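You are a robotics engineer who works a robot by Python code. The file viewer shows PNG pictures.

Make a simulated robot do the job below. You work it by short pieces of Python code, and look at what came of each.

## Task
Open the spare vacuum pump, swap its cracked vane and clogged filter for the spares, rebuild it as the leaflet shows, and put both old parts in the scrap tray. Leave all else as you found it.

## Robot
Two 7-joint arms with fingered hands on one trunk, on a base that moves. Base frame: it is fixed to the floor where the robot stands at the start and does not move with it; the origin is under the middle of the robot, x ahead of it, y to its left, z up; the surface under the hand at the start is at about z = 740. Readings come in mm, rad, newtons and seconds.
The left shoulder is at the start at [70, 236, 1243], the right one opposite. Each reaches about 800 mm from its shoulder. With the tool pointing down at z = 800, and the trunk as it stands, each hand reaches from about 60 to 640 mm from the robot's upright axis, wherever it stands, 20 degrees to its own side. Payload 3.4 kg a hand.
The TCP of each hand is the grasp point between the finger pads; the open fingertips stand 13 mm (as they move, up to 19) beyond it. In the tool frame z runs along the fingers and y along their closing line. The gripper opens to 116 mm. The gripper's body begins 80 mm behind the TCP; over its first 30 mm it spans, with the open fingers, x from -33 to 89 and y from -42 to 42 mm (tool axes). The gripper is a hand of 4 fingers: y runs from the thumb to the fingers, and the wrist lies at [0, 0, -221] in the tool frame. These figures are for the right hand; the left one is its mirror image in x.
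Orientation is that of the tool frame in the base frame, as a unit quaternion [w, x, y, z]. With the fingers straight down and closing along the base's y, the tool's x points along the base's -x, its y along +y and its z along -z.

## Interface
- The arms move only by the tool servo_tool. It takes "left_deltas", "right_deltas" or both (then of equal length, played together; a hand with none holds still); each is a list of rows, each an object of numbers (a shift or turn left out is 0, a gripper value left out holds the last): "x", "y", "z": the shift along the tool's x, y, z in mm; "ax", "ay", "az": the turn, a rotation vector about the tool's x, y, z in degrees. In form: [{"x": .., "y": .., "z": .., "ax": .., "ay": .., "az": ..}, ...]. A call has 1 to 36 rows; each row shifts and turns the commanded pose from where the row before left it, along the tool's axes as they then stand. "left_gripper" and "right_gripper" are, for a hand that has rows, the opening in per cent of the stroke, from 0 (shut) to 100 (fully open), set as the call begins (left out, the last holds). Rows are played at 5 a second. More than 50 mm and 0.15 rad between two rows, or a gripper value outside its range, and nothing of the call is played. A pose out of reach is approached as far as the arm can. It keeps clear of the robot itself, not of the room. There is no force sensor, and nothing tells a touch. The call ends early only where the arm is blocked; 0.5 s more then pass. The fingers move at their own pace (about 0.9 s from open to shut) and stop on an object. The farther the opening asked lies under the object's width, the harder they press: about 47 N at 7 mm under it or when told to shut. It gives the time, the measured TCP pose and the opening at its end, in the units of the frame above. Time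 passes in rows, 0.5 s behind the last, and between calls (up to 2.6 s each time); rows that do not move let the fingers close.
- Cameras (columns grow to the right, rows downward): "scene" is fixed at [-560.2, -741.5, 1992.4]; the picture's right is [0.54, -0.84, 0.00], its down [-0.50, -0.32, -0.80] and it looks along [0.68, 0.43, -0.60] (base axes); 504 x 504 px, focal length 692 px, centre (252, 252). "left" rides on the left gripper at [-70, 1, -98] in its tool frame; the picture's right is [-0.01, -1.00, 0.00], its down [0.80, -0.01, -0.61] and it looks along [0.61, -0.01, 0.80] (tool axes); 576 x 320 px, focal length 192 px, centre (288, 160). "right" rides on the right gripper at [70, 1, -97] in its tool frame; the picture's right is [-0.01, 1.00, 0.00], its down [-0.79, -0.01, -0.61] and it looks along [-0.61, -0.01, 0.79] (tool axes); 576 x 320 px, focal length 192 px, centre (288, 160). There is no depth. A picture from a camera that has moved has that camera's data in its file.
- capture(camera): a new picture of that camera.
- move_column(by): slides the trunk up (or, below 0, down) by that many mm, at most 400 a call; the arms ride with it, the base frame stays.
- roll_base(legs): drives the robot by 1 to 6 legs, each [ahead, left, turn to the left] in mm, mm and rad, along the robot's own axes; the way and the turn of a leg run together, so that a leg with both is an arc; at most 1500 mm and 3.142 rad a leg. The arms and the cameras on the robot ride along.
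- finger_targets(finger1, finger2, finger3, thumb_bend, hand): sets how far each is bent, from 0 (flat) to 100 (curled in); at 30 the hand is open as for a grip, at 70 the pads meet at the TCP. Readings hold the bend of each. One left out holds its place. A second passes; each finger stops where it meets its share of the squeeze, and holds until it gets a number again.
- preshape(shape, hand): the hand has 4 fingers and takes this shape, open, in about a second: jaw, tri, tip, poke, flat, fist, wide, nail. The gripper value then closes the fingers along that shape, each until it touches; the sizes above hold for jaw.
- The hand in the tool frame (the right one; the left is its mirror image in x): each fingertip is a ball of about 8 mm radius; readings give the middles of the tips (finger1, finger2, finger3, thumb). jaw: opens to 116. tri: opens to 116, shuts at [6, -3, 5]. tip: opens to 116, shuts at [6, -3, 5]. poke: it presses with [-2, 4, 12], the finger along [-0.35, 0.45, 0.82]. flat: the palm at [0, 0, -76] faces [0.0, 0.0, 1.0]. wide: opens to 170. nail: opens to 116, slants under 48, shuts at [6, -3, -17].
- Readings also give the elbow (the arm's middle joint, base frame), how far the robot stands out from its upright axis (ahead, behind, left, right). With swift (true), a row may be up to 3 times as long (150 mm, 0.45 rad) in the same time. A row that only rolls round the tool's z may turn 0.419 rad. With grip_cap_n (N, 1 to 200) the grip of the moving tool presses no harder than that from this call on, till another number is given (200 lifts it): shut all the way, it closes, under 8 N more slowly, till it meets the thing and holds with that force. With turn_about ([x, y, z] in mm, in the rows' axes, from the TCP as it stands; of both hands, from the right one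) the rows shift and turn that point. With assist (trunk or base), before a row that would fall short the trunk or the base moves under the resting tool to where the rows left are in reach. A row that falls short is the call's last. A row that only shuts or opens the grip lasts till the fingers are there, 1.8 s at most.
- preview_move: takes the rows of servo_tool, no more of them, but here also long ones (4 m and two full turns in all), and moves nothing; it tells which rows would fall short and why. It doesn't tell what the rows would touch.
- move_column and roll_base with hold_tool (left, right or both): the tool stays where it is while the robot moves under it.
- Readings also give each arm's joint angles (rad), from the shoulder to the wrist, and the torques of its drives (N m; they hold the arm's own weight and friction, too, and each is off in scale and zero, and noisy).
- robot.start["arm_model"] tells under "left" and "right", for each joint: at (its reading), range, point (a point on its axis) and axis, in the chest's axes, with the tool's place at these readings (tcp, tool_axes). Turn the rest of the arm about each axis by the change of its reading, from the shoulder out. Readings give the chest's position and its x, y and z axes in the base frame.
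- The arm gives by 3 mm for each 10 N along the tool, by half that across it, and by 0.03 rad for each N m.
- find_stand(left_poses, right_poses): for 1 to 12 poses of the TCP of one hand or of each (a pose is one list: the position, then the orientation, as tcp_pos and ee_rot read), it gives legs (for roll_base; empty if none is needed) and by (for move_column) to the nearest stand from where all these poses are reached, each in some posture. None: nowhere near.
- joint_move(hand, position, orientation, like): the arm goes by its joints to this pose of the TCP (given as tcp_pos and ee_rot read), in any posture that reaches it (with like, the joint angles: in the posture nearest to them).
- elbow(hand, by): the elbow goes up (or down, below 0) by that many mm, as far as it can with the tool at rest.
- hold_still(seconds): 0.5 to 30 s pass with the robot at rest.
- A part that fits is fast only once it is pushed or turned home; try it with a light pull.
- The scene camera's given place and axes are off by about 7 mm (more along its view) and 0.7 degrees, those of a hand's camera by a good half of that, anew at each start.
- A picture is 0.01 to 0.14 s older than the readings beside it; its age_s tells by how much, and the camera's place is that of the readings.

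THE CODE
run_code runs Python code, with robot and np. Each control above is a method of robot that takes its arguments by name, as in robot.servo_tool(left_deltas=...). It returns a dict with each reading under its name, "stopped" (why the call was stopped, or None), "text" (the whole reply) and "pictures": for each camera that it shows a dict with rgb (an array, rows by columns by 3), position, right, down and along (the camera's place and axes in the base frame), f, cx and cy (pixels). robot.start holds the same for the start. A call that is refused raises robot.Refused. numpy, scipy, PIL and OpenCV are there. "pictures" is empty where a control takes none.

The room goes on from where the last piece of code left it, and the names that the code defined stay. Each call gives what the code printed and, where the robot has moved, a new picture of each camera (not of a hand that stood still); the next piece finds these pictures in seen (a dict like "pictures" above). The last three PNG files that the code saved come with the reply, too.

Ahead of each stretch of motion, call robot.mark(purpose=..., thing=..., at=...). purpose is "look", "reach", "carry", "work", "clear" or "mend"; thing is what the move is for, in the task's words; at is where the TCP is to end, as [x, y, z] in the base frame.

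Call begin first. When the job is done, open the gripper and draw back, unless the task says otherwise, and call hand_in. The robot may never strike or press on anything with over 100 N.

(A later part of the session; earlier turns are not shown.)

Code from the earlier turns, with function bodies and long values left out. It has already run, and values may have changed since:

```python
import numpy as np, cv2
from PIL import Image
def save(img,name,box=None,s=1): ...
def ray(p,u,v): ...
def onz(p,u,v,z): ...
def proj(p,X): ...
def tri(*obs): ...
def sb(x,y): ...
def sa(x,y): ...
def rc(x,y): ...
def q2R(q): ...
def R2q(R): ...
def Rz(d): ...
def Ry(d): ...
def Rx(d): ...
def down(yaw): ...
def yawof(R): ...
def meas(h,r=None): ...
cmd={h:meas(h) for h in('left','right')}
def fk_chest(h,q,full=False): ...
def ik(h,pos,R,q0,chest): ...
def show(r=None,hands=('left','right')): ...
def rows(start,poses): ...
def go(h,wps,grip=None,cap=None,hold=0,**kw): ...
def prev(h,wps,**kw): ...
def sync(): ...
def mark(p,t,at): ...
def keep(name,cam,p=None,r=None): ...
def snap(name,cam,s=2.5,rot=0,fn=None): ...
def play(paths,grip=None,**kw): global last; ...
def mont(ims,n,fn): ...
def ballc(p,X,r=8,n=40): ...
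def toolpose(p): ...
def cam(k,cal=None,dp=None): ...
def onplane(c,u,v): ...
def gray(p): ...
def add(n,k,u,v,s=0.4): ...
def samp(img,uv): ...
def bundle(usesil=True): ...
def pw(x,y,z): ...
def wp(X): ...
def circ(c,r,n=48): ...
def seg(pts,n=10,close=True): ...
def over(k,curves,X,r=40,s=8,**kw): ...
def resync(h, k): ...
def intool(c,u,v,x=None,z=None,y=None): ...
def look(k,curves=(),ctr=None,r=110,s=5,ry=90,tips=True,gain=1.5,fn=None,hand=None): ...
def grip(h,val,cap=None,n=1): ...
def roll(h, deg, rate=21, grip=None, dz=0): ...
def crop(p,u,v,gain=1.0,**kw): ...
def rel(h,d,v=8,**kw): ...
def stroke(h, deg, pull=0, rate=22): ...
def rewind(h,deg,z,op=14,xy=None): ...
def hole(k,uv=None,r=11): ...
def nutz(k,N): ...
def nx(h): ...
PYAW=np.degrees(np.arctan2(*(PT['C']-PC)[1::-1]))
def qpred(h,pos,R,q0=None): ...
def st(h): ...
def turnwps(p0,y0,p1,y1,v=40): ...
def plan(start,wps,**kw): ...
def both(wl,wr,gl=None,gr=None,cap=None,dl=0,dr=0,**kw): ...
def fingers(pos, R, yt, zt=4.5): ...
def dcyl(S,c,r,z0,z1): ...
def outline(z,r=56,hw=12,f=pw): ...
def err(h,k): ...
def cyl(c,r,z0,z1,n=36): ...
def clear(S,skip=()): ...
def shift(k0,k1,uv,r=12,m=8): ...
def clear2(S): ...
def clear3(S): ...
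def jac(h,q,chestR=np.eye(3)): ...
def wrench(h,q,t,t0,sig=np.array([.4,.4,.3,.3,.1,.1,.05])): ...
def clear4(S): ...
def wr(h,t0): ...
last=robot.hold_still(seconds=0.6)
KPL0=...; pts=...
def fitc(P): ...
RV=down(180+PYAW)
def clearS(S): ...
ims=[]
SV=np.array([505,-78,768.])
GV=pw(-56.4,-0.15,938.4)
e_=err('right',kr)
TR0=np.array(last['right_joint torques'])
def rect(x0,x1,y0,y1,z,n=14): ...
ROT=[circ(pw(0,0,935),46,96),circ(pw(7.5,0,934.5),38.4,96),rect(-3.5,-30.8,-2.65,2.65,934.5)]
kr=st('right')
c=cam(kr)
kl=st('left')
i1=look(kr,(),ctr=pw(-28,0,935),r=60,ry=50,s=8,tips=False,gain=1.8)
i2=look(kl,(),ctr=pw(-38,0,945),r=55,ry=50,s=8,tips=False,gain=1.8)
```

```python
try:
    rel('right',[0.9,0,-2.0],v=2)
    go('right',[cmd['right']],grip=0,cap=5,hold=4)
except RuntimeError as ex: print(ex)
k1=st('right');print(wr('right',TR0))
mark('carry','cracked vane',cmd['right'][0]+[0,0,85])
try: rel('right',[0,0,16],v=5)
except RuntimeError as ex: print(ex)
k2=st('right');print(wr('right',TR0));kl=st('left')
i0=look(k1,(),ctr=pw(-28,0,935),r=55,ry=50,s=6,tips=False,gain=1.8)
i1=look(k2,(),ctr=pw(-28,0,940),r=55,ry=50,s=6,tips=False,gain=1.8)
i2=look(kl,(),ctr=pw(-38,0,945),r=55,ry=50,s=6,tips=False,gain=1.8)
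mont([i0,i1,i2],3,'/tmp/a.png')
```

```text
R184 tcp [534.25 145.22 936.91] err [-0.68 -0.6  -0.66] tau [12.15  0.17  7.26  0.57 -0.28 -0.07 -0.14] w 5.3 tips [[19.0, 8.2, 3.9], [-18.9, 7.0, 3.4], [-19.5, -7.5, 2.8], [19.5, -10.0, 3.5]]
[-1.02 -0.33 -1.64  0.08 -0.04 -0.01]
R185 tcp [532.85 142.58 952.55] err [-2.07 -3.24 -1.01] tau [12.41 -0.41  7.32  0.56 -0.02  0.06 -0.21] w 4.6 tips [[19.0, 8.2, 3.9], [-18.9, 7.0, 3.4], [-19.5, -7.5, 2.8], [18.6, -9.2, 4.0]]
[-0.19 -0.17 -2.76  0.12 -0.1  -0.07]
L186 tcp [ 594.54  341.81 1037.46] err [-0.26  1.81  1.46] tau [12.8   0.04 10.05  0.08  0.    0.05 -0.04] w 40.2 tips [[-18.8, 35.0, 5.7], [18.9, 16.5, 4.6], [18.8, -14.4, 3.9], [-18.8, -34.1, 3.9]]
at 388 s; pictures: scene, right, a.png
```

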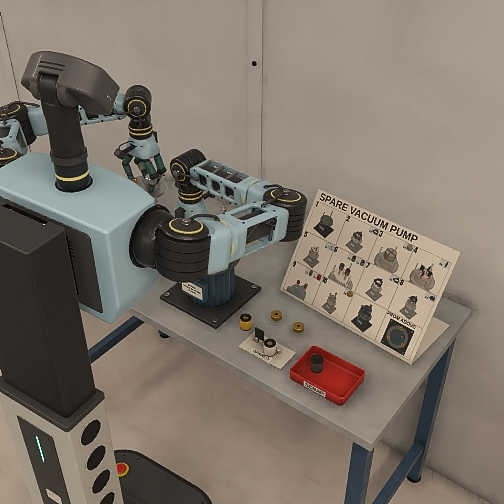

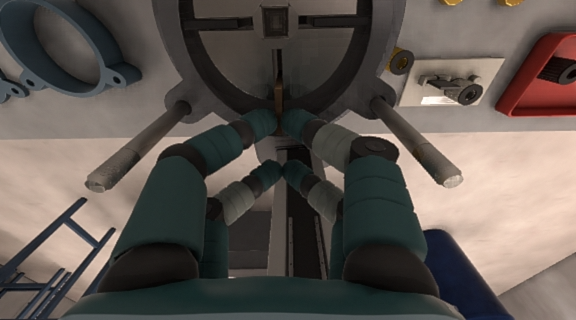

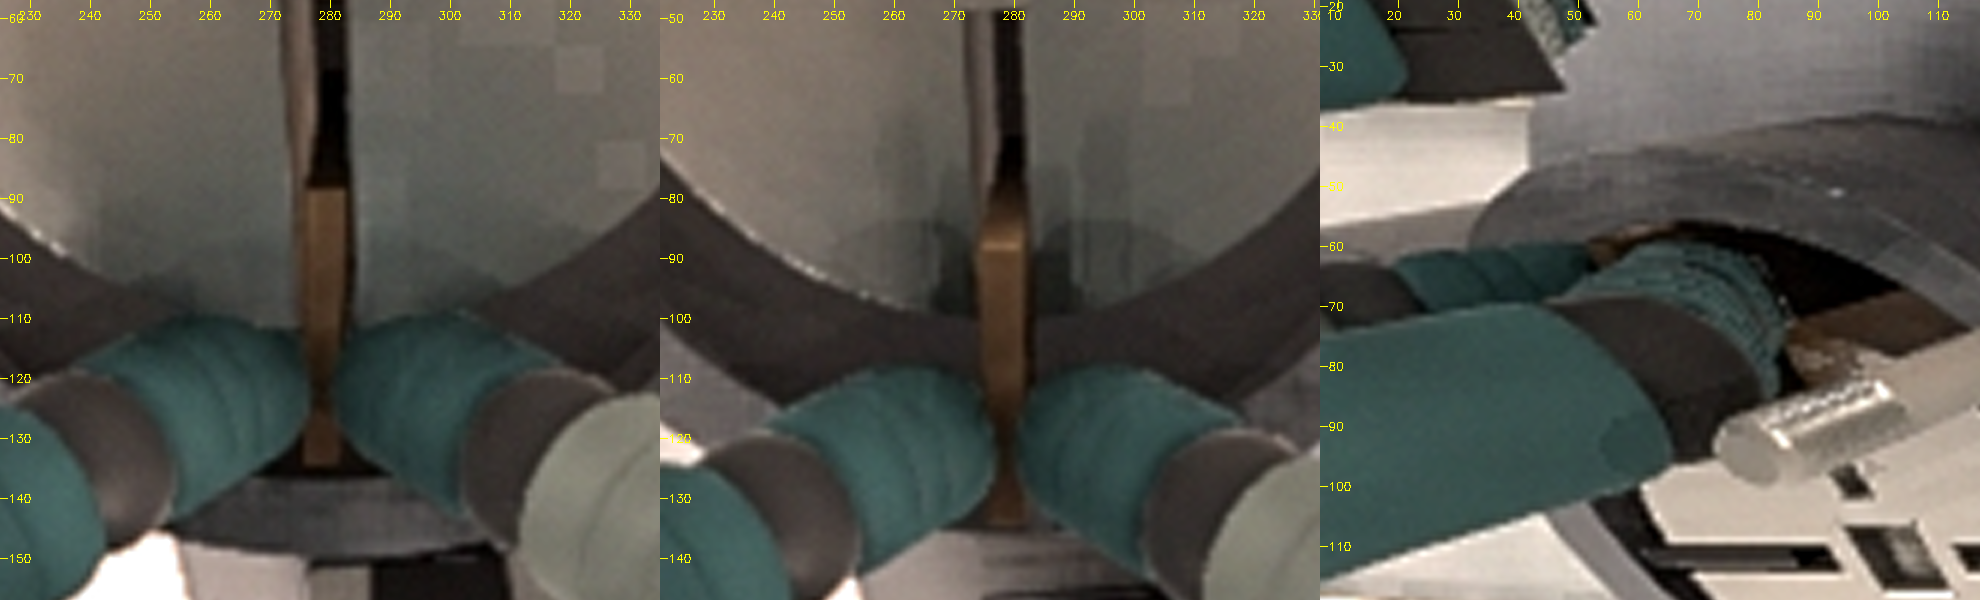

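```python
KV0=k1;CMDV0=cmd['right'][0]-[0,0,16]
rel('right',[0,0,38],v=7)
k2=st('right');print(wr('right',TR0));kl=st('left');KV1=k2;KV1l=kl;CMDV1=cmd['right'][0].copy()
i1=look(k2,(),ctr=pw(-28,0,960),r=60,ry=62,s=7,tips=False,gain=1.8)
i2=look(kl,(),ctr=pw(-34,0,950),r=70,ry=62,s=7,tips=False,gain=1.8)
mont([i1,i2],2,'/tmp/a.png')
```

```text
R187 tcp [533.52 145.01 991.09] err [-1.4  -0.81 -0.47] tau [12.37 -0.19  7.37  0.34  0.03  0.06 -0.17] w 4.6 tips [[19.0, 8.2, 3.9], [-18.9, 7.0, 3.4], [-19.5, -7.5, 2.8], [18.6, -9.2, 4.0]]
[-0.27 -0.05 -2.83  0.1  -0.15 -0.03]
L188 tcp [ 594.69  341.76 1037.41] err [-0.11  1.76  1.41] tau [12.83  0.28 10.31  0.22  0.05  0.02 -0.03] w 40.2 tips [[-18.8, 35.0, 5.7], [18.9, 16.5, 4.6], [18.8, -14.4, 3.9], [-18.8, -34.1, 3.9]]
at 389 s; pictures: scene, right, a.png
```

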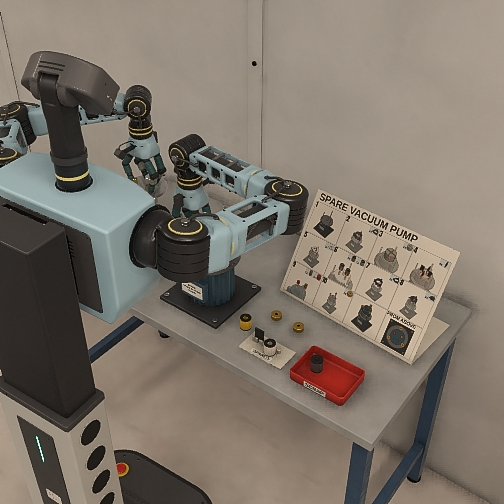

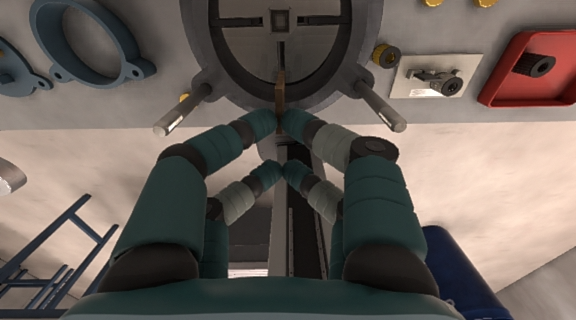

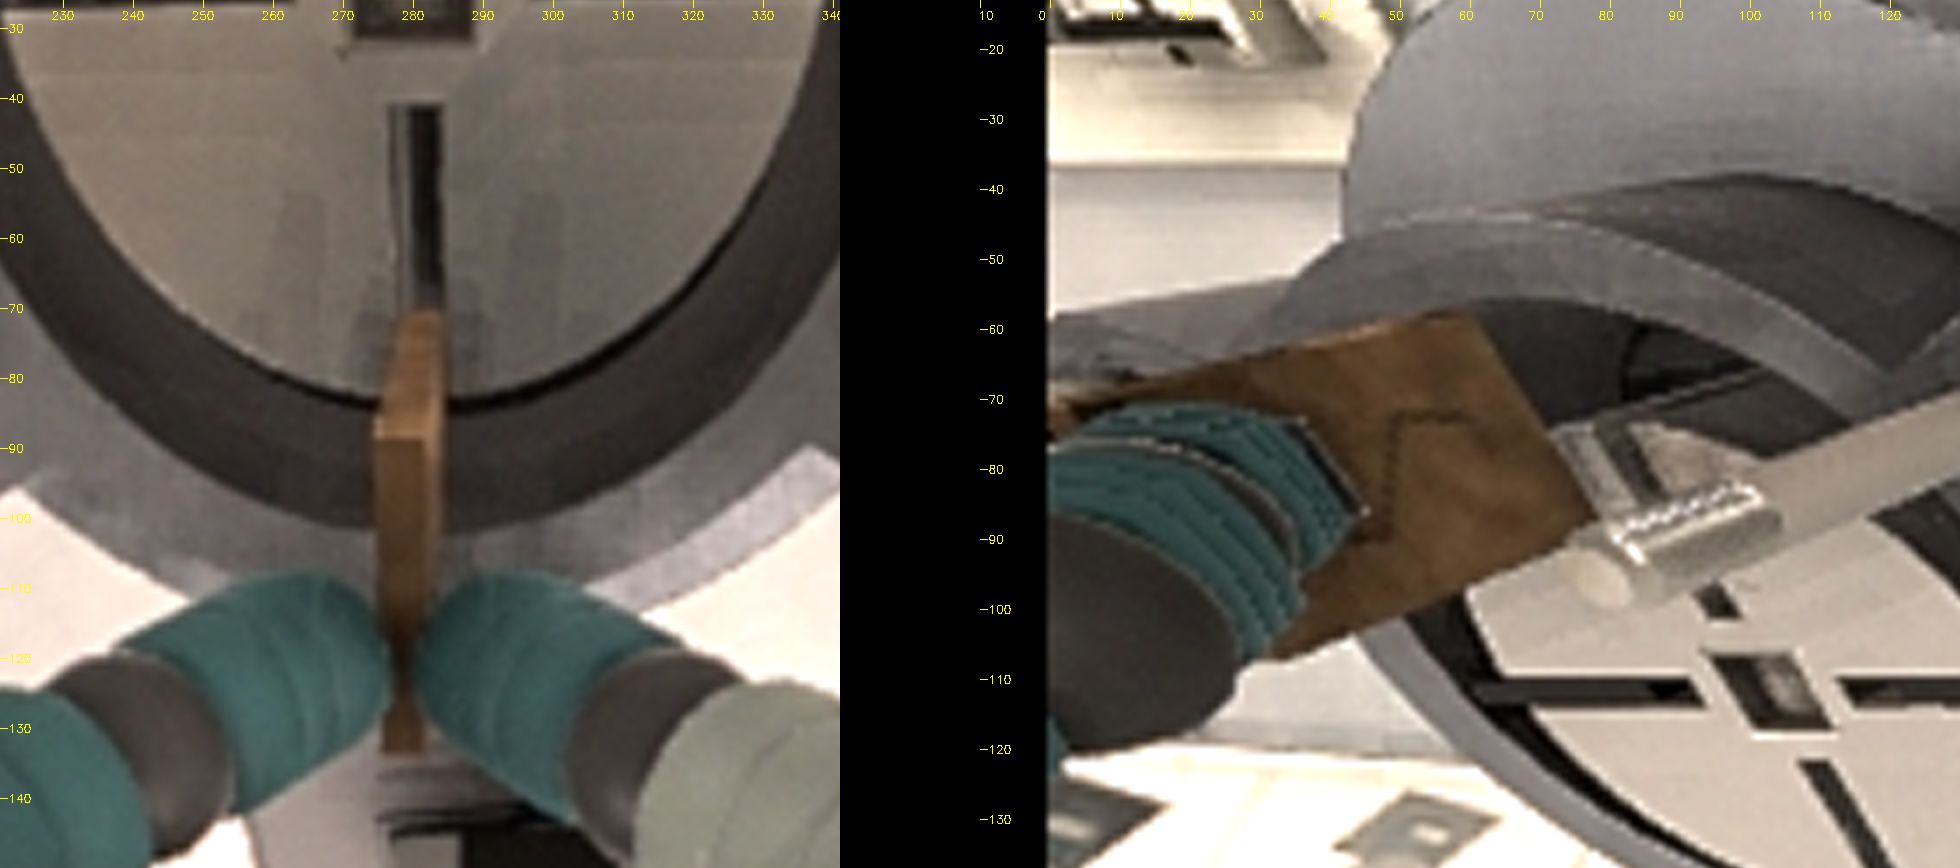

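```python
cl=cam(KV1l)
def onplane(c,uv,p0,n):
    o,d=ray(c,*uv);return o+d*((np.array(p0)-o)@n)/(d@n)
ny=pw(0,1,0)-pw(0,0,0)
for uv in ((60,57.5),(78.5,87)): print(wp(onplane(cl,uv,pw(0,1.8,0),ny)))
RT=down(90+PYAW)
TV=np.array([492,-284,786.])
wps=[(np.array([497,135,1000.]),down(170+PYAW),16),(np.array([485,20,985.]),down(140),28),(np.array([488,-200,900.]),down(100),32),(TV+[0,0,60],RT,26),(TV+[0,0,20],RT,14)]
prev('right',wps)
mark('carry','cracked vane',TV)
go('right',wps)
kr=st('right');c=cam(kr)
vb=lambda c,z: np.array([c['tcp']+c['R']@[x,y,0]*1+[0,0,z-c['tcp'][2]] for x in np.linspace(12.3,39,10) for y in (-2,2)])
look(kr,[vb(c,743),vb(c,c['tcp'][2]-42.2)],r=200,ry=150,s=4,tips=False,gain=1.5,fn='/tmp/a.png');
```

```text
[-46.16   1.8  942.17]
[-21.24   1.8  942.52]
every row is in reach
right fingertips at the last pose, as now bent (base frame): [[482.0, -304.0, 801.0], [486.0, -266.0, 802.0], [500.0, -267.0, 802.0], [499.0, -305.0, 801.0]]
R189 tcp [ 490.26 -284.73  806.43] err [-1.74 -0.73  0.43] tau [ 6.85  5.27  6.07  0.24 -0.04  0.08 -0.17] w 2.4 tips [[19.0, 8.2, 3.9], [-18.9, 7.0, 3.4], [-19.2, -7.1, 3.2], [18.9, -8.4, 4.7]]
at 395 s; pictures: scene, right, a.png
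```

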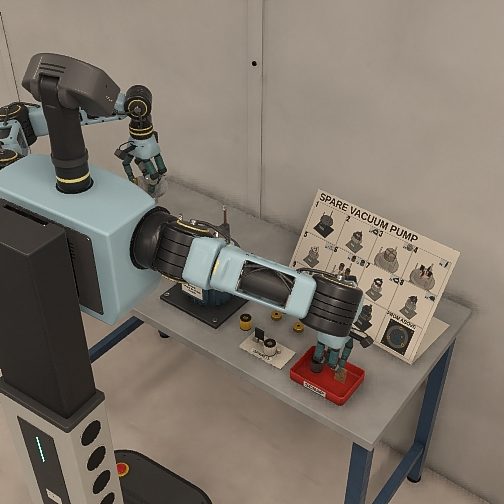

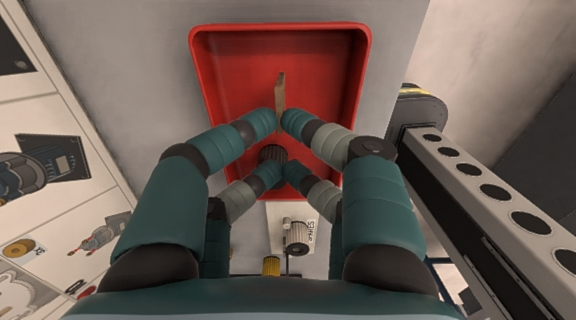

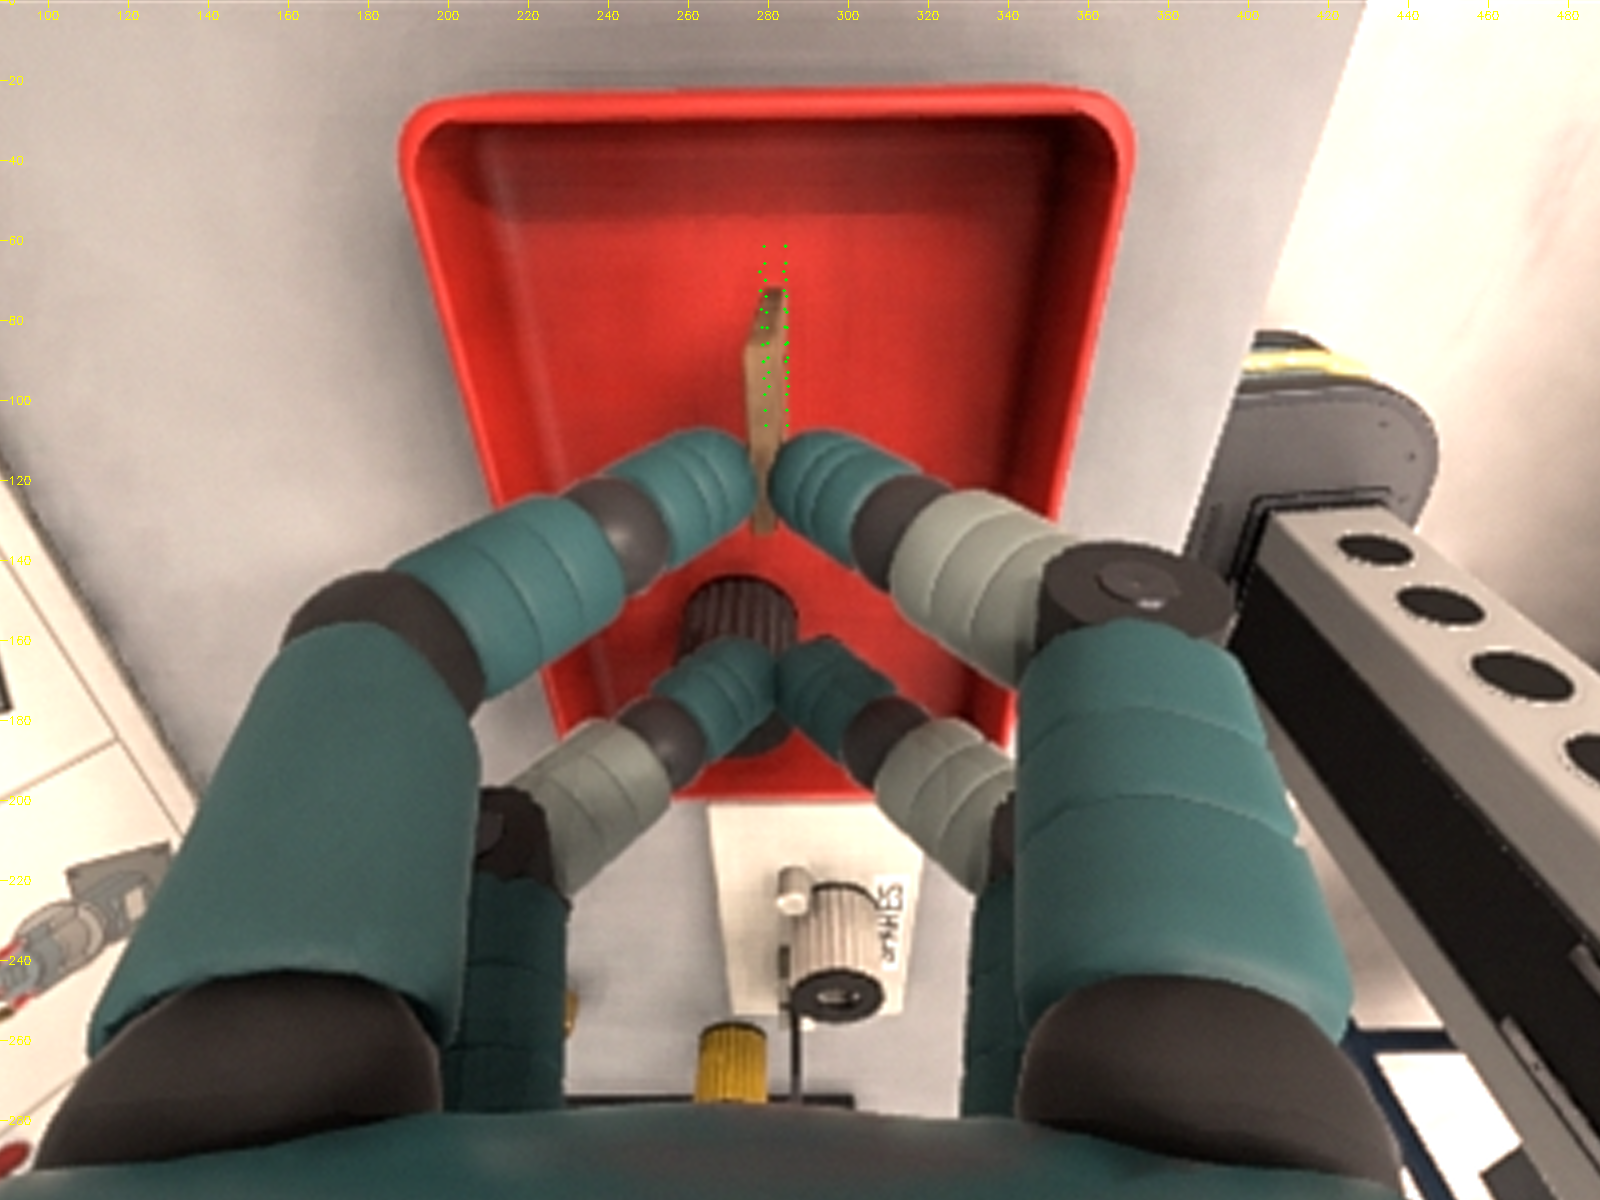

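```python
X,res=tri((cam(KV1l),78.5,87),(cam(KV1),278.5,70.3));print(wp(X),res,intool(cam(KV1),X) if 0 else cam(KV1)['R'].T@(X-cam(KV1)['tcp']))
# spare vane: top corners on the +x face from R28, top edge from R179
c28=cam('R28');c179=cam('R179');c151=cam('R151');c189=cam('R189')
print(tri((c28,52.5,95),(c179,430.5,81.6),(c151,215.5,46)))
print(tri((c28,62,143.5),(c179,450.2,81.6)))
print(tri((c28,41.5,91.5),(c179,431.8,84),(c151,213,51.5)))
print(tri((c28,51,140),(c179,450,83.6)))
ims=[look('R189',(),ctr=SV,r=30,ry=30,s=10,tips=False,gain=1.3),look('L162',(),ctr=SV,r=30,ry=30,s=10,tips=False,gain=1.3),look('R182',(),ctr=SV,r=30,ry=30,s=10,tips=False,gain=1.3)]
mont(ims,3,'/tmp/a.png')
```

```text
[-21.15   1.93 942.56] [array([0.17, 0.12]), array([0.09, 0.19])] [35.72 -1.96 48.63]
(array([504.84, -60.92, 786.79]), [array([ 2.8 , -1.42]), array([0.65, 0.66]), array([0.04, 1.11])])
(array([504.45, -85.64, 789.36]), [array([-0.26, -0.83]), array([ 0.36, -0.12])])
(array([504.66, -59.24, 791.8 ]), [array([-0.3 ,  2.32]), array([ 0.2 , -0.45]), array([ 2.97, -0.23])])
(array([502.11, -84.29, 791.16]), [array([0.19, 0.69]), array([-0.29,  0.09])])
at 395 s; pictures: a.png
```

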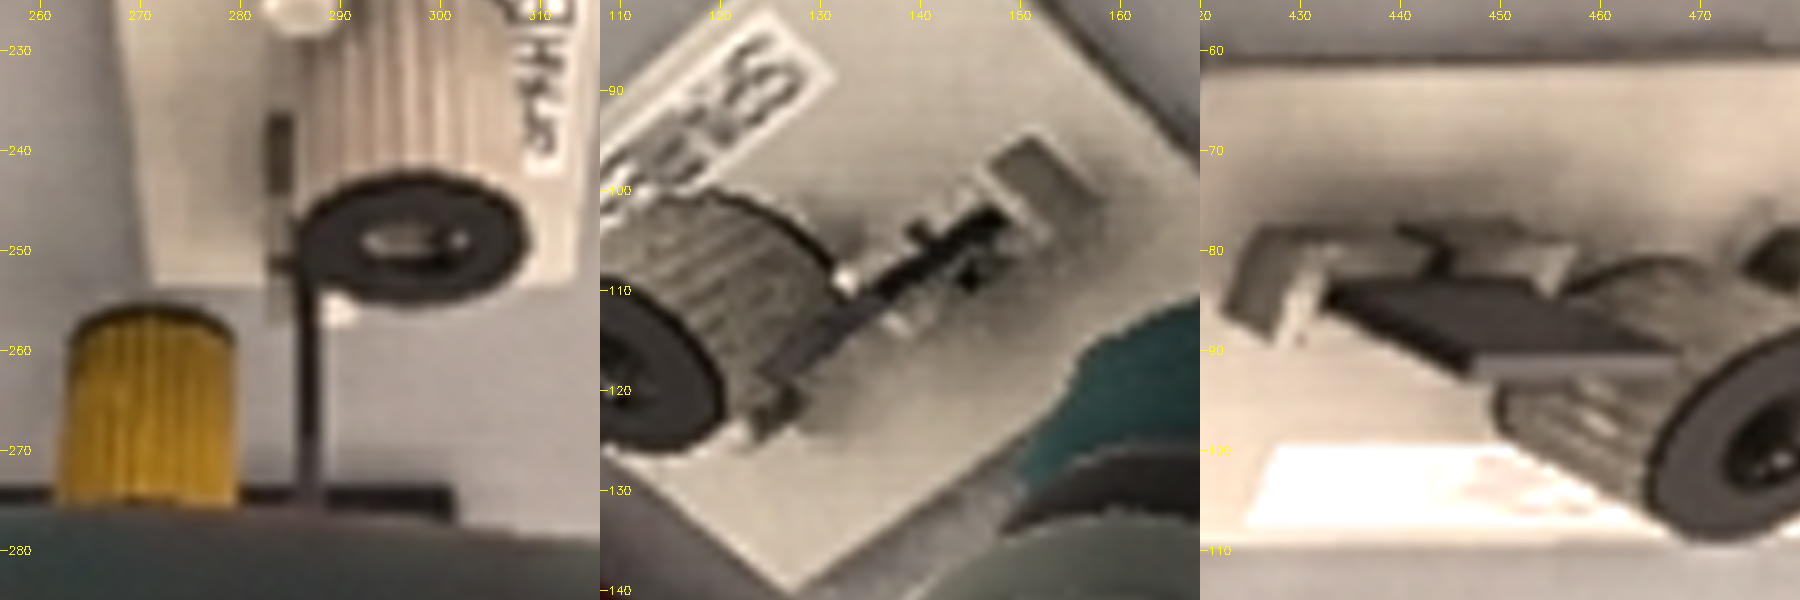

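```python
rel('right',[0,0,-14.0],v=5,hold=1)
k1=st('right')
grip('right',12)
k2=st('right')
mark('reach','spare vane',[505,-47,792])
SVx=np.array([503.3,-72.5,789.5])   # middle of the spare's top edge
ay=pw(0,1,0)-pw(0,0,0)
GS=SVx+ay*(6.6+19)+[0,0,2.0]
go('right',[(cmd['right'][0]+[0,0,45],RT,14)],vend=14)
k3=st('right')
go('right',[(np.array([500,-150,850.]),RT,28),(GS+[0,0,50],RT,24),(GS+[0,0,30],RT,10)])
kr=st('right');c=cam(kr)
SVM=[np.array([SVx+ay*t+[sx,0,0] for t in np.linspace(-13.3,13.3,10) for sx in (-2,2)])]
i0=look(k3,(),ctr=[491,-300,750],r=100,ry=90,s=4.5,tips=False,gain=1.5)
i1=look(kr,SVM,ctr=SVx,r=56,ry=50,s=8,tips=False,gain=1.3)
mont([i0,i1],2,'/tmp/a.png')
```

```text
R190 tcp [ 490.32 -285.46  791.61] err [-1.68 -1.46 -0.39] tau [ 6.65  6.06  5.8   0.51 -0.05 -0.01 -0.16] w 2.4 tips [[19.0, 8.2, 3.9], [-18.9, 7.0, 3.4], [-19.2, -7.1, 3.2], [18.9, -8.4, 4.7]]
R191 tcp [ 490.38 -285.4   791.67] err [-1.62 -1.4  -0.33] tau [ 6.44  5.79  5.95  0.48 -0.05  0.02 -0.17] w 12.6 tips [[19.1, 14.8, 4.6], [-19.5, 14.1, 5.6], [-18.7, -15.1, 5.1], [19.3, -15.3, 5.1]]
R192 tcp [ 491.81 -286.54  835.97] err [-0.19 -2.54 -1.03] tau [ 6.68  5.02  6.35  0.17 -0.01  0.11 -0.16] w 12.7 tips [[19.1, 14.8, 4.6], [-19.5, 14.1, 5.6], [-18.7, -15.1, 5.1], [19.3, -15.3, 5.1]]
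R193 tcp [504.33 -47.23 821.4 ] err [-0.8  -0.26 -0.1 ] tau [ 9.39  2.9   6.03  2.36 -0.13 -0.05 -0.12] w 12.7 tips [[19.1, 14.8, 4.6], [-19.5, 14.1, 5.6], [-18.7, -15.1, 5.1], [19.3, -15.3, 5.1]]
at 402 s; pictures: scene, right, a.png
```

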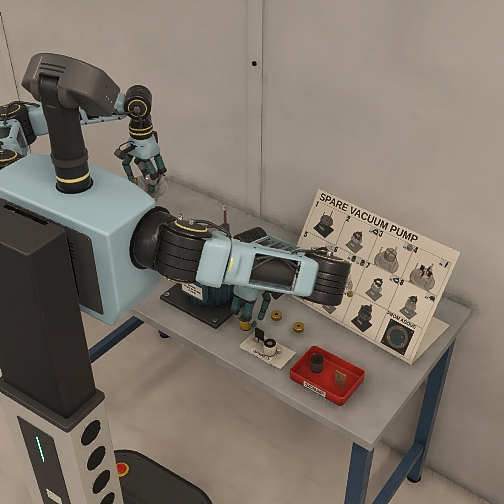

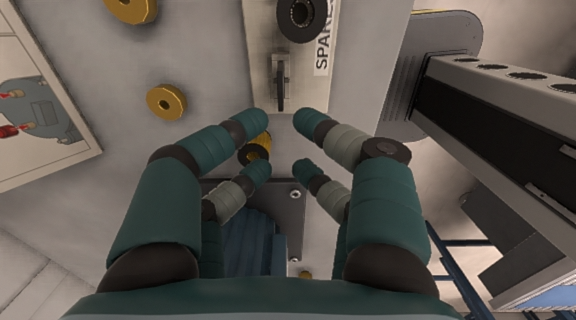

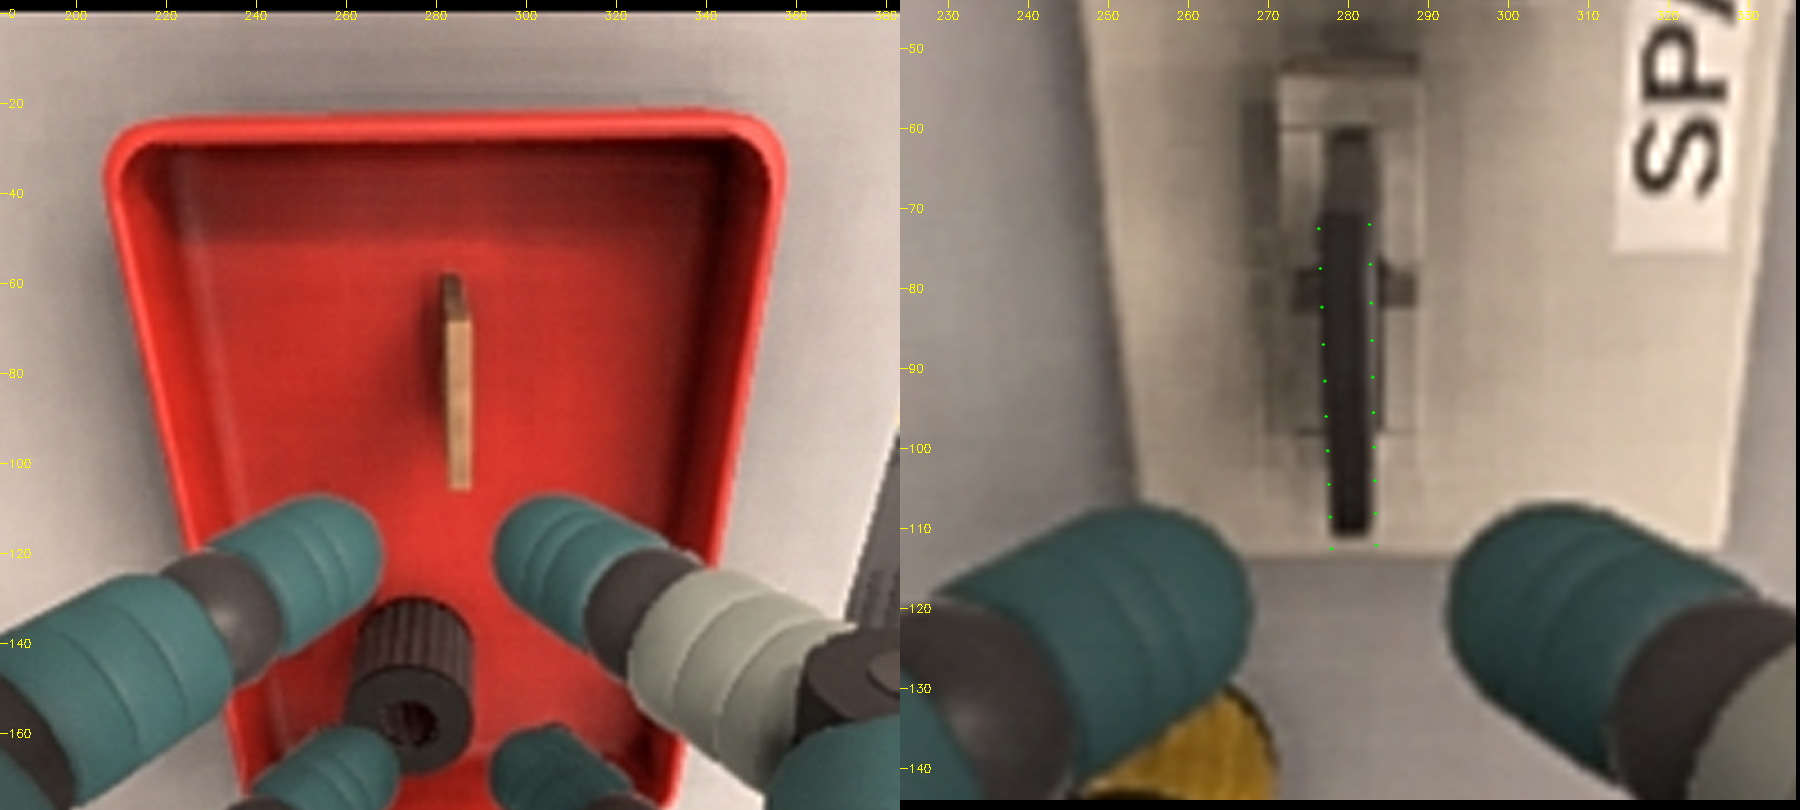

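```python
rel('right',[-0.1,-0.5,-31.2],v=9)
k1=st('right')
i0=look(KV0,(),ctr=cam(KV0)['tcp']+cam(KV0)['R']@[25,0,3],r=50,ry=55,s=8,tips=False,gain=1.8)
i1=look(k1,(),ctr=cam(k1)['tcp']+cam(k1)['R']@[25,0,3],r=50,ry=55,s=8,tips=False,gain=1.3)
mont([i0,i1],2,'/tmp/a.png')
```

```text
R194 tcp [503.68 -48.05 790.78] err [-1.35 -0.59  0.48] tau [ 8.71  2.44  5.87  1.92 -0.1  -0.05 -0.18] w 12.7 tips [[19.1, 14.8, 4.6], [-19.5, 14.1, 5.6], [-18.7, -15.1, 5.1], [19.3, -15.3, 5.1]]
at 404 s; pictures: scene, right, a.png
```

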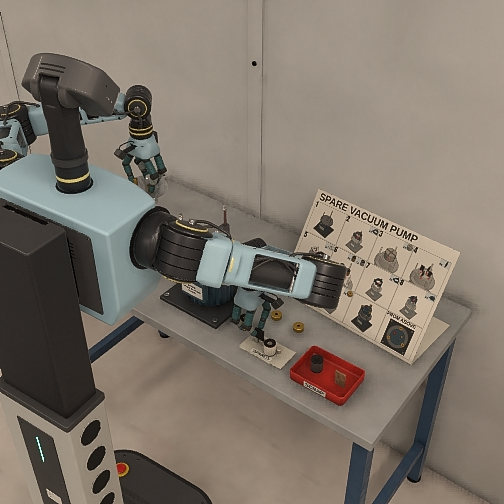

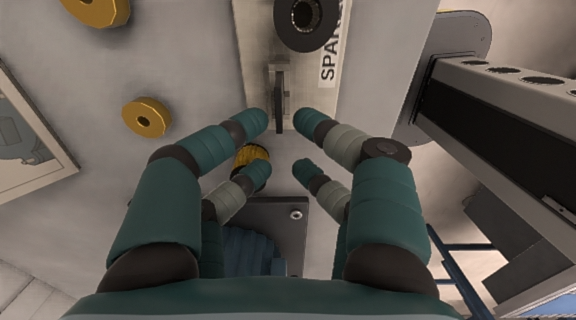

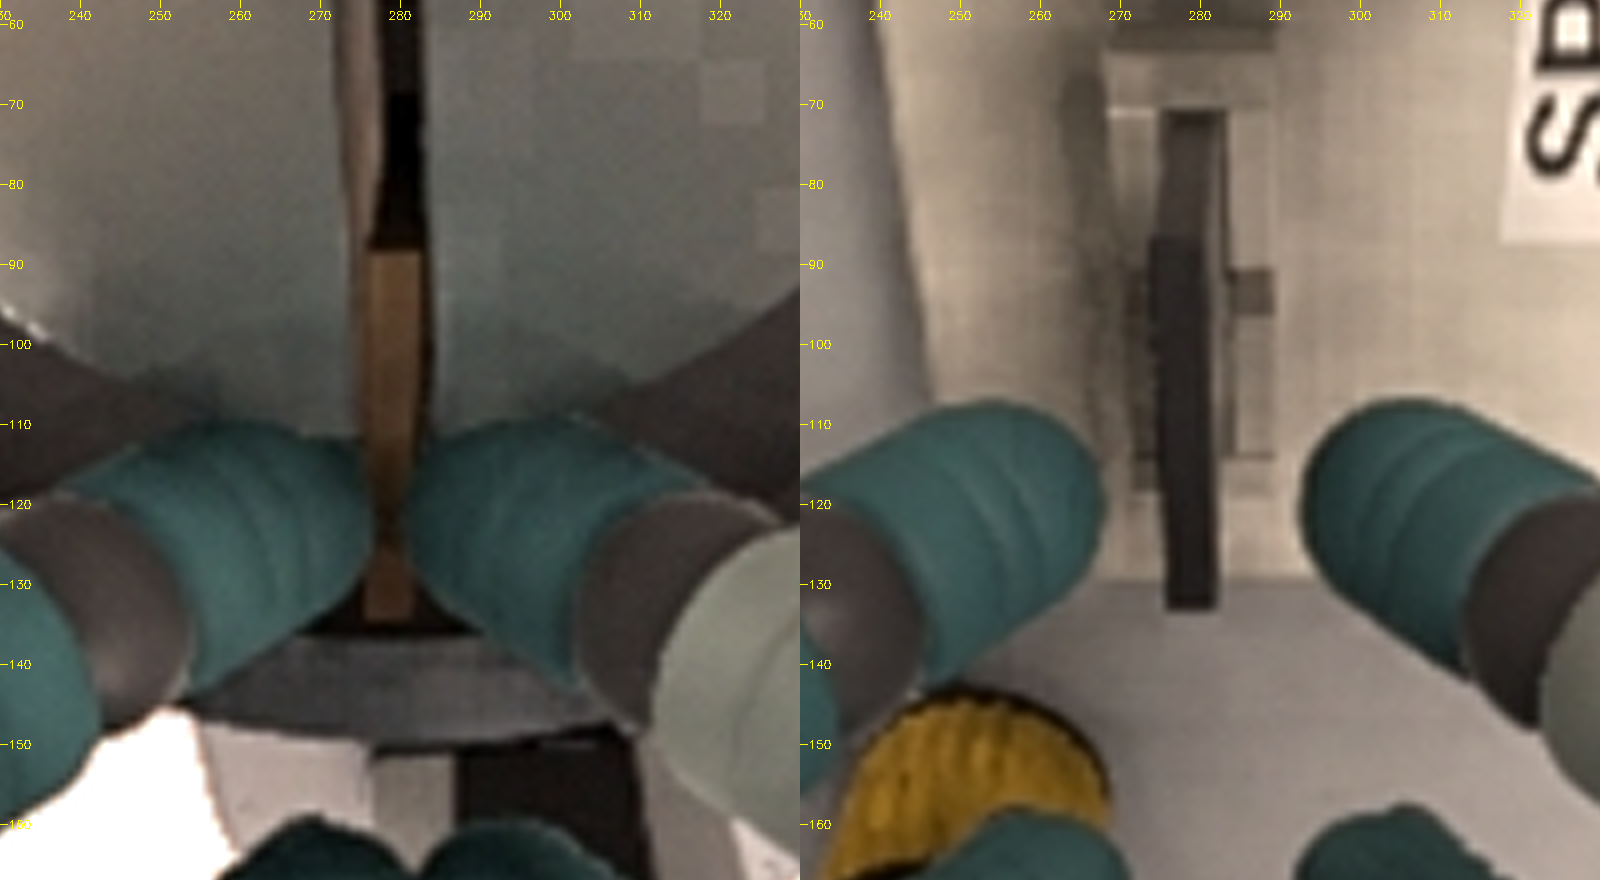

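```python
p=cmd['right'][0]+[0.6,0,-1.3]
go('right',[(p,RT)],grip=0,cap=7,hold=6)
k1=st('right')
mark('carry','spare vane',CMDV0)
rel('right',[0,0,30],v=6)
k2=st('right')
ims=[look(q,(),ctr=cam(q)['tcp']+cam(q)['R']@[25,0,3],r=50,ry=55,s=8,tips=False,gain=1.3) for q in (k1,k2)]
mont(ims,2,'/tmp/a.png')
```

```text
R195 tcp [504.65 -48.85 789.92] err [-0.98 -1.39  0.92] tau [ 8.56  2.77  5.41  1.91 -0.01  0.1  -0.14] w 0.1 tips [[19.2, 8.3, 5.0], [-18.7, 6.2, 3.6], [-18.7, -5.9, 4.3], [18.8, -7.2, 4.1]]
R196 tcp [504.65 -48.95 817.52] err [-0.98 -1.49 -1.48] tau [ 9.44  1.76  6.01  1.72 -0.02 -0.02 -0.18] w 0.1 tips [[19.2, 8.3, 5.0], [-18.7, 6.2, 3.6], [-18.7, -5.9, 4.3], [18.8, -7.2, 4.1]]
at 408 s; pictures: scene, right, a.png
```

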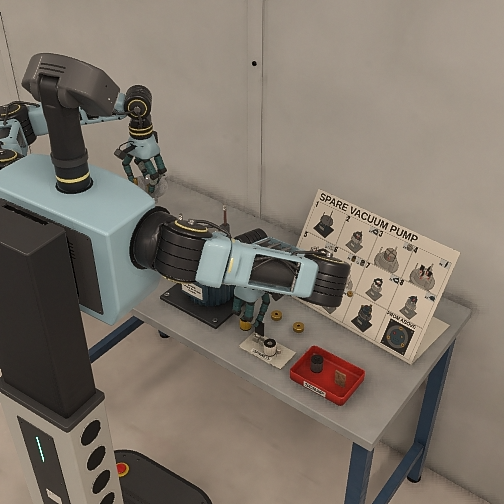

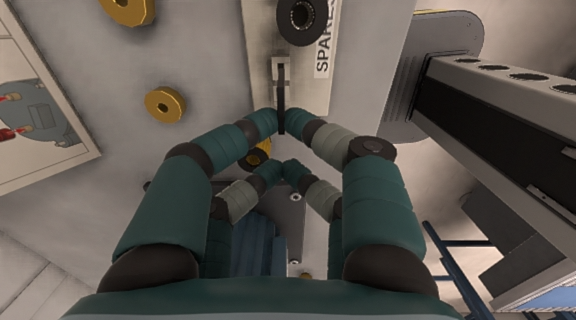

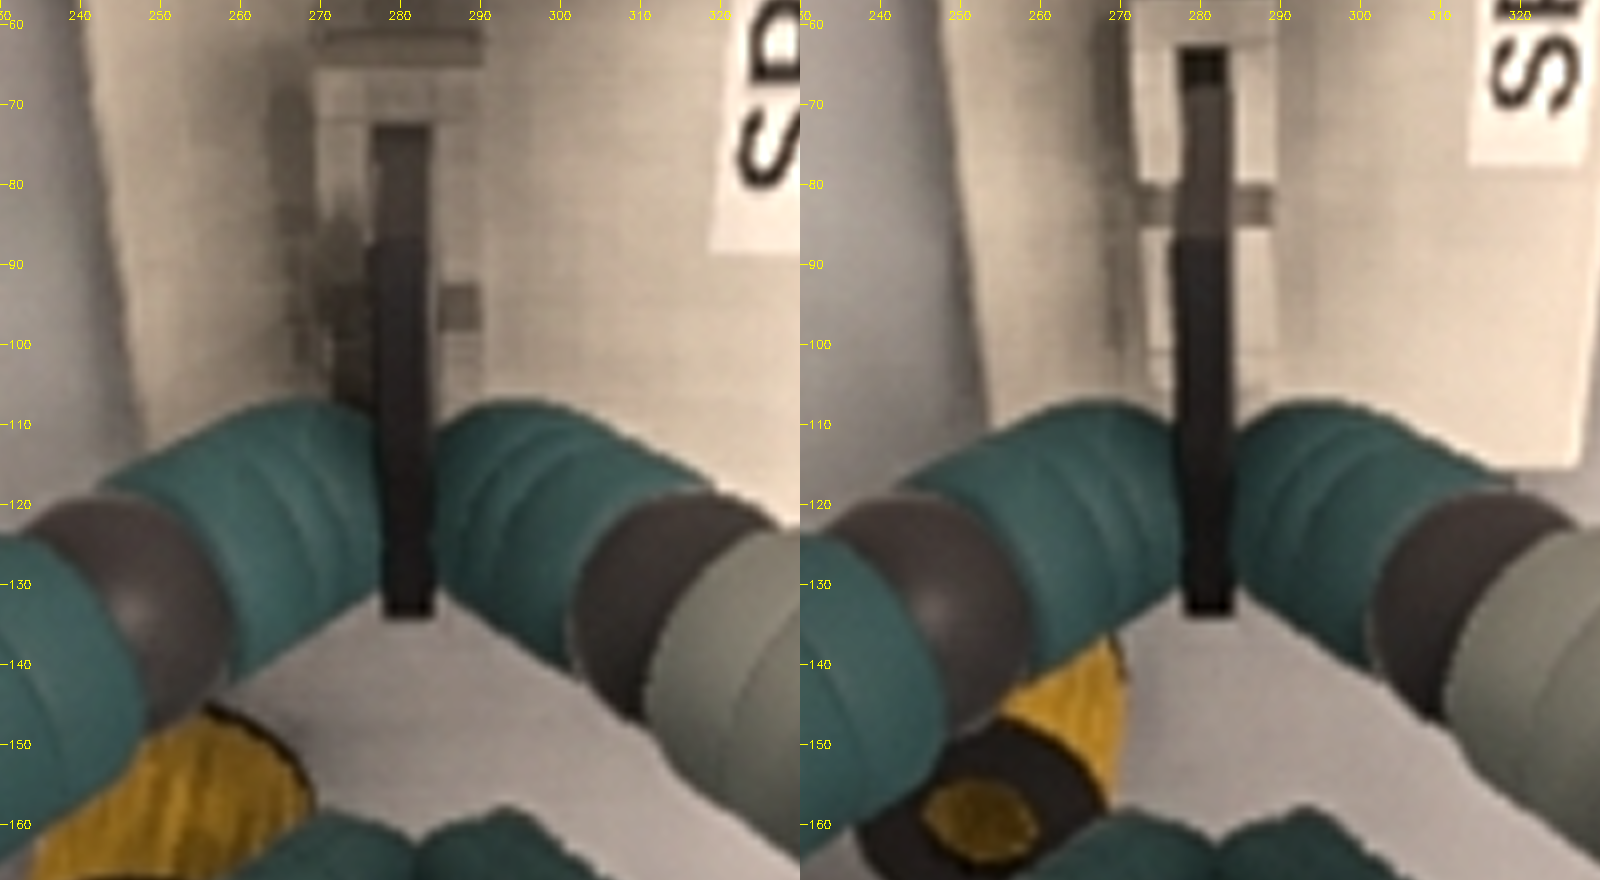

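```python
ax_=pw(1,0,0)-pw(0,0,0)
PV=CMDV1+ax_*3.5
wps=[(np.array([498,-40,900.]),down(105),22),(np.array([487,20,988.]),down(145),26),(np.array([497,135,1000.]),down(172+PYAW),22),(PV+[-8,0,4],RV,12),(PV,RV,5)]
go('right',wps)
kr=st('right');kl=st('left')
i1=look(kr,ROT,ctr=pw(-22,0,950),r=40,ry=55,s=9,tips=False,gain=1.8)
i2=look(kl,(),ctr=pw(-30,0,945),r=60,ry=55,s=9,tips=False,gain=1.8)
mont([i2,i1],2,'/tmp/a.png') if 0 else Image.fromarray(np.hstack([i1,i2])).save('/tmp/a.png')
```

```text
R197 tcp [537.87 144.78 989.84] err [-0.54 -0.79 -1.72] tau [12.08  0.05  7.18  0.15 -0.14 -0.08 -0.12] w 0.1 tips [[19.2, 8.3, 5.0], [-18.7, 6.2, 3.6], [-18.7, -5.9, 4.3], [18.8, -7.2, 4.1]]
L198 tcp [ 594.26  341.3  1037.04] err [-0.54  1.3   1.04] tau [12.68  0.4   9.95  0.03  0.03  0.05  0.  ] w 40.1 tips [[-18.8, 35.0, 5.7], [18.9, 16.5, 4.6], [18.8, -14.4, 3.9], [-19.3, -32.8, 4.1]]
at 413 s; pictures: scene, right, a.png
```

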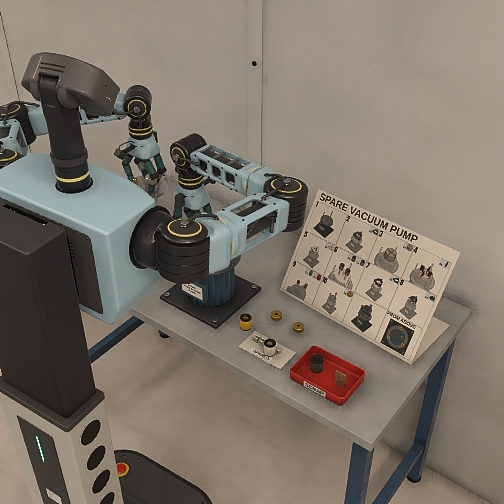

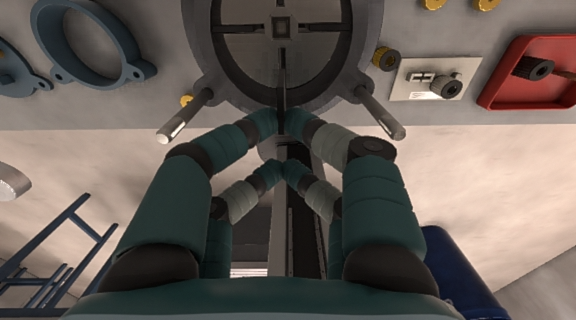

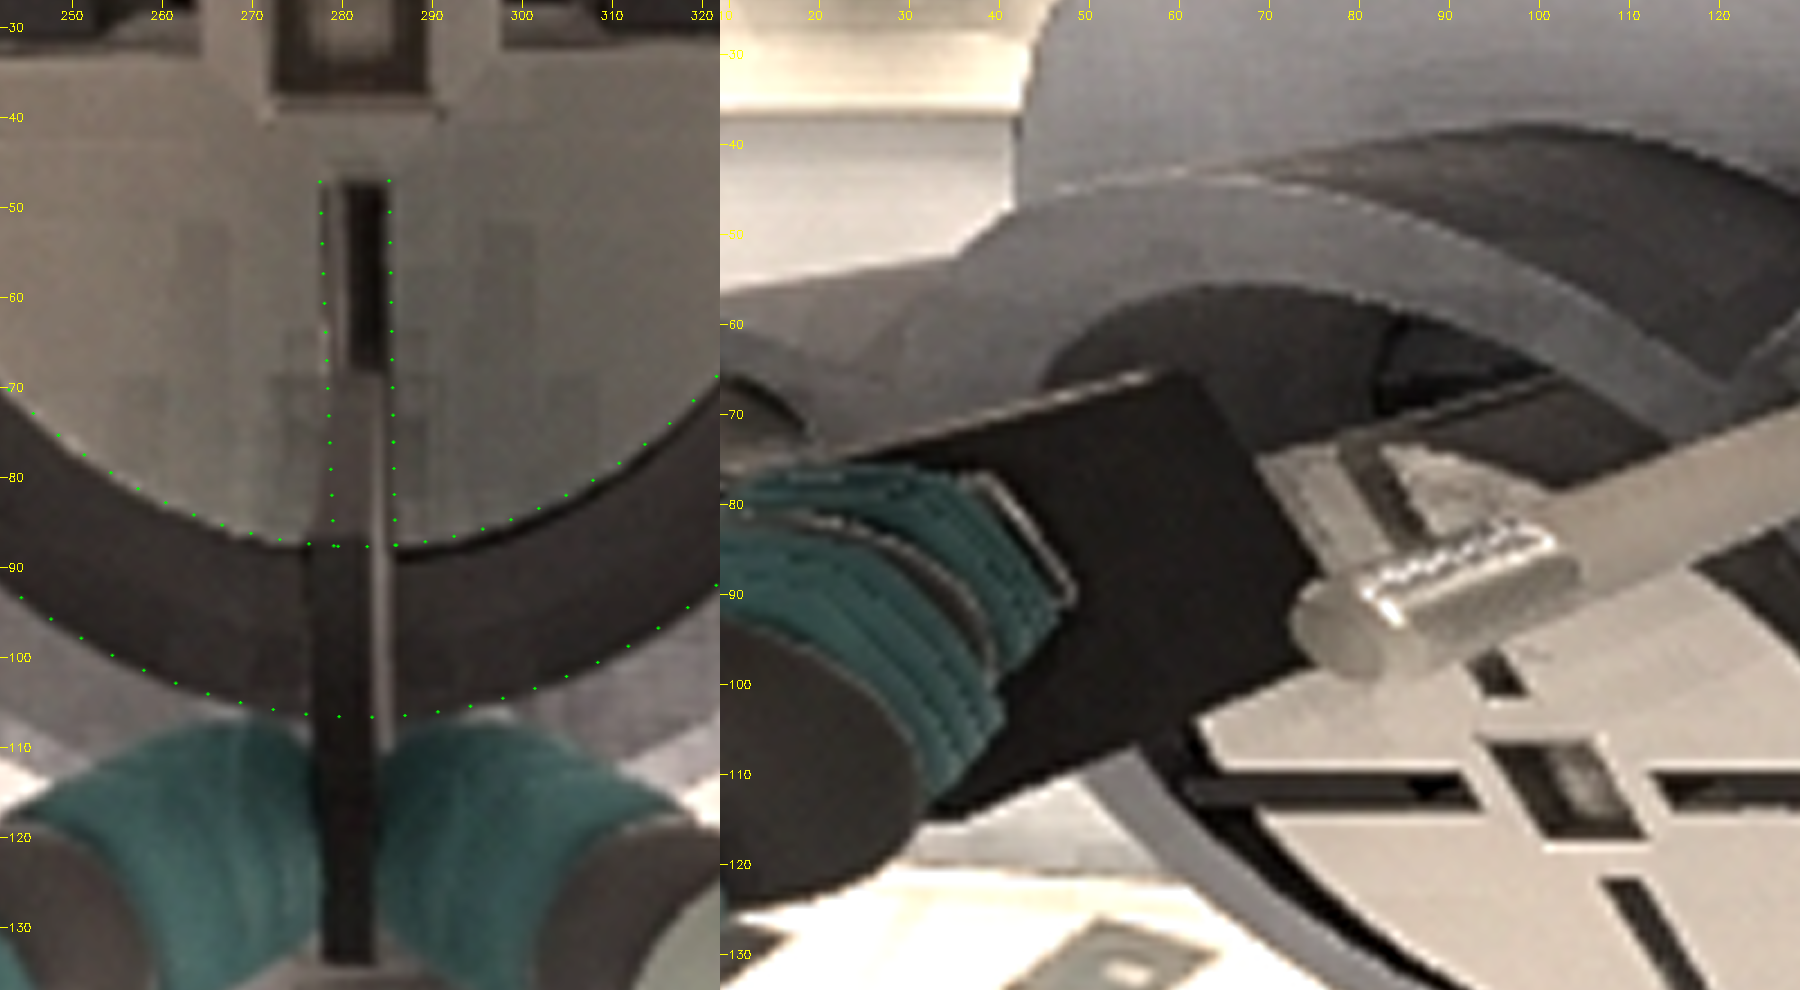

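```python
print([shift(KPL0,kl,p,r=10).round(2) for p in pts[:4]])
TR0=np.array(last['right_joint torques']);KS0=kr
rel('right',[0,0,-16],v=4)
kr=st('right');kl=st('left');print(wr('right',TR0))
i1=look(kr,ROT,ctr=pw(-22,0,945),r=40,ry=55,s=9,tips=False,gain=1.8)
i2=look(kl,(),ctr=pw(-30,0,945),r=60,ry=55,s=9,tips=False,gain=1.8)
Image.fromarray(np.hstack([i1,i2])).save('/tmp/a.png')
```

```text
[array([-0.  , -0.92,  0.88]), array([-0.19, -0.84,  0.95]), array([ 0.4 , -0.46,  0.41]), array([ 0.42, -0.62,  0.95])]
R199 tcp [537.86 145.03 973.95] err [-0.55 -0.55 -1.62] tau [12.28  0.78  7.25  0.47 -0.04  0.03 -0.16] w 0.1 tips [[19.2, 8.3, 5.0], [-18.7, 6.2, 3.6], [-18.7, -5.9, 4.3], [18.8, -7.2, 4.1]]
L200 tcp [ 594.31  341.35 1036.99] err [-0.49  1.35  0.99] tau [12.5   0.05 10.06  0.13  0.05  0.04 -0.02] w 40.1 tips [[-18.8, 35.0, 5.7], [18.9, 16.5, 4.6], [18.8, -14.4, 3.9], [-19.3, -32.8, 4.1]]
[ 0.45  1.07 -0.84 -0.1  -0.01 -0.03]
at 415 s; pictures: scene, right, a.png
```

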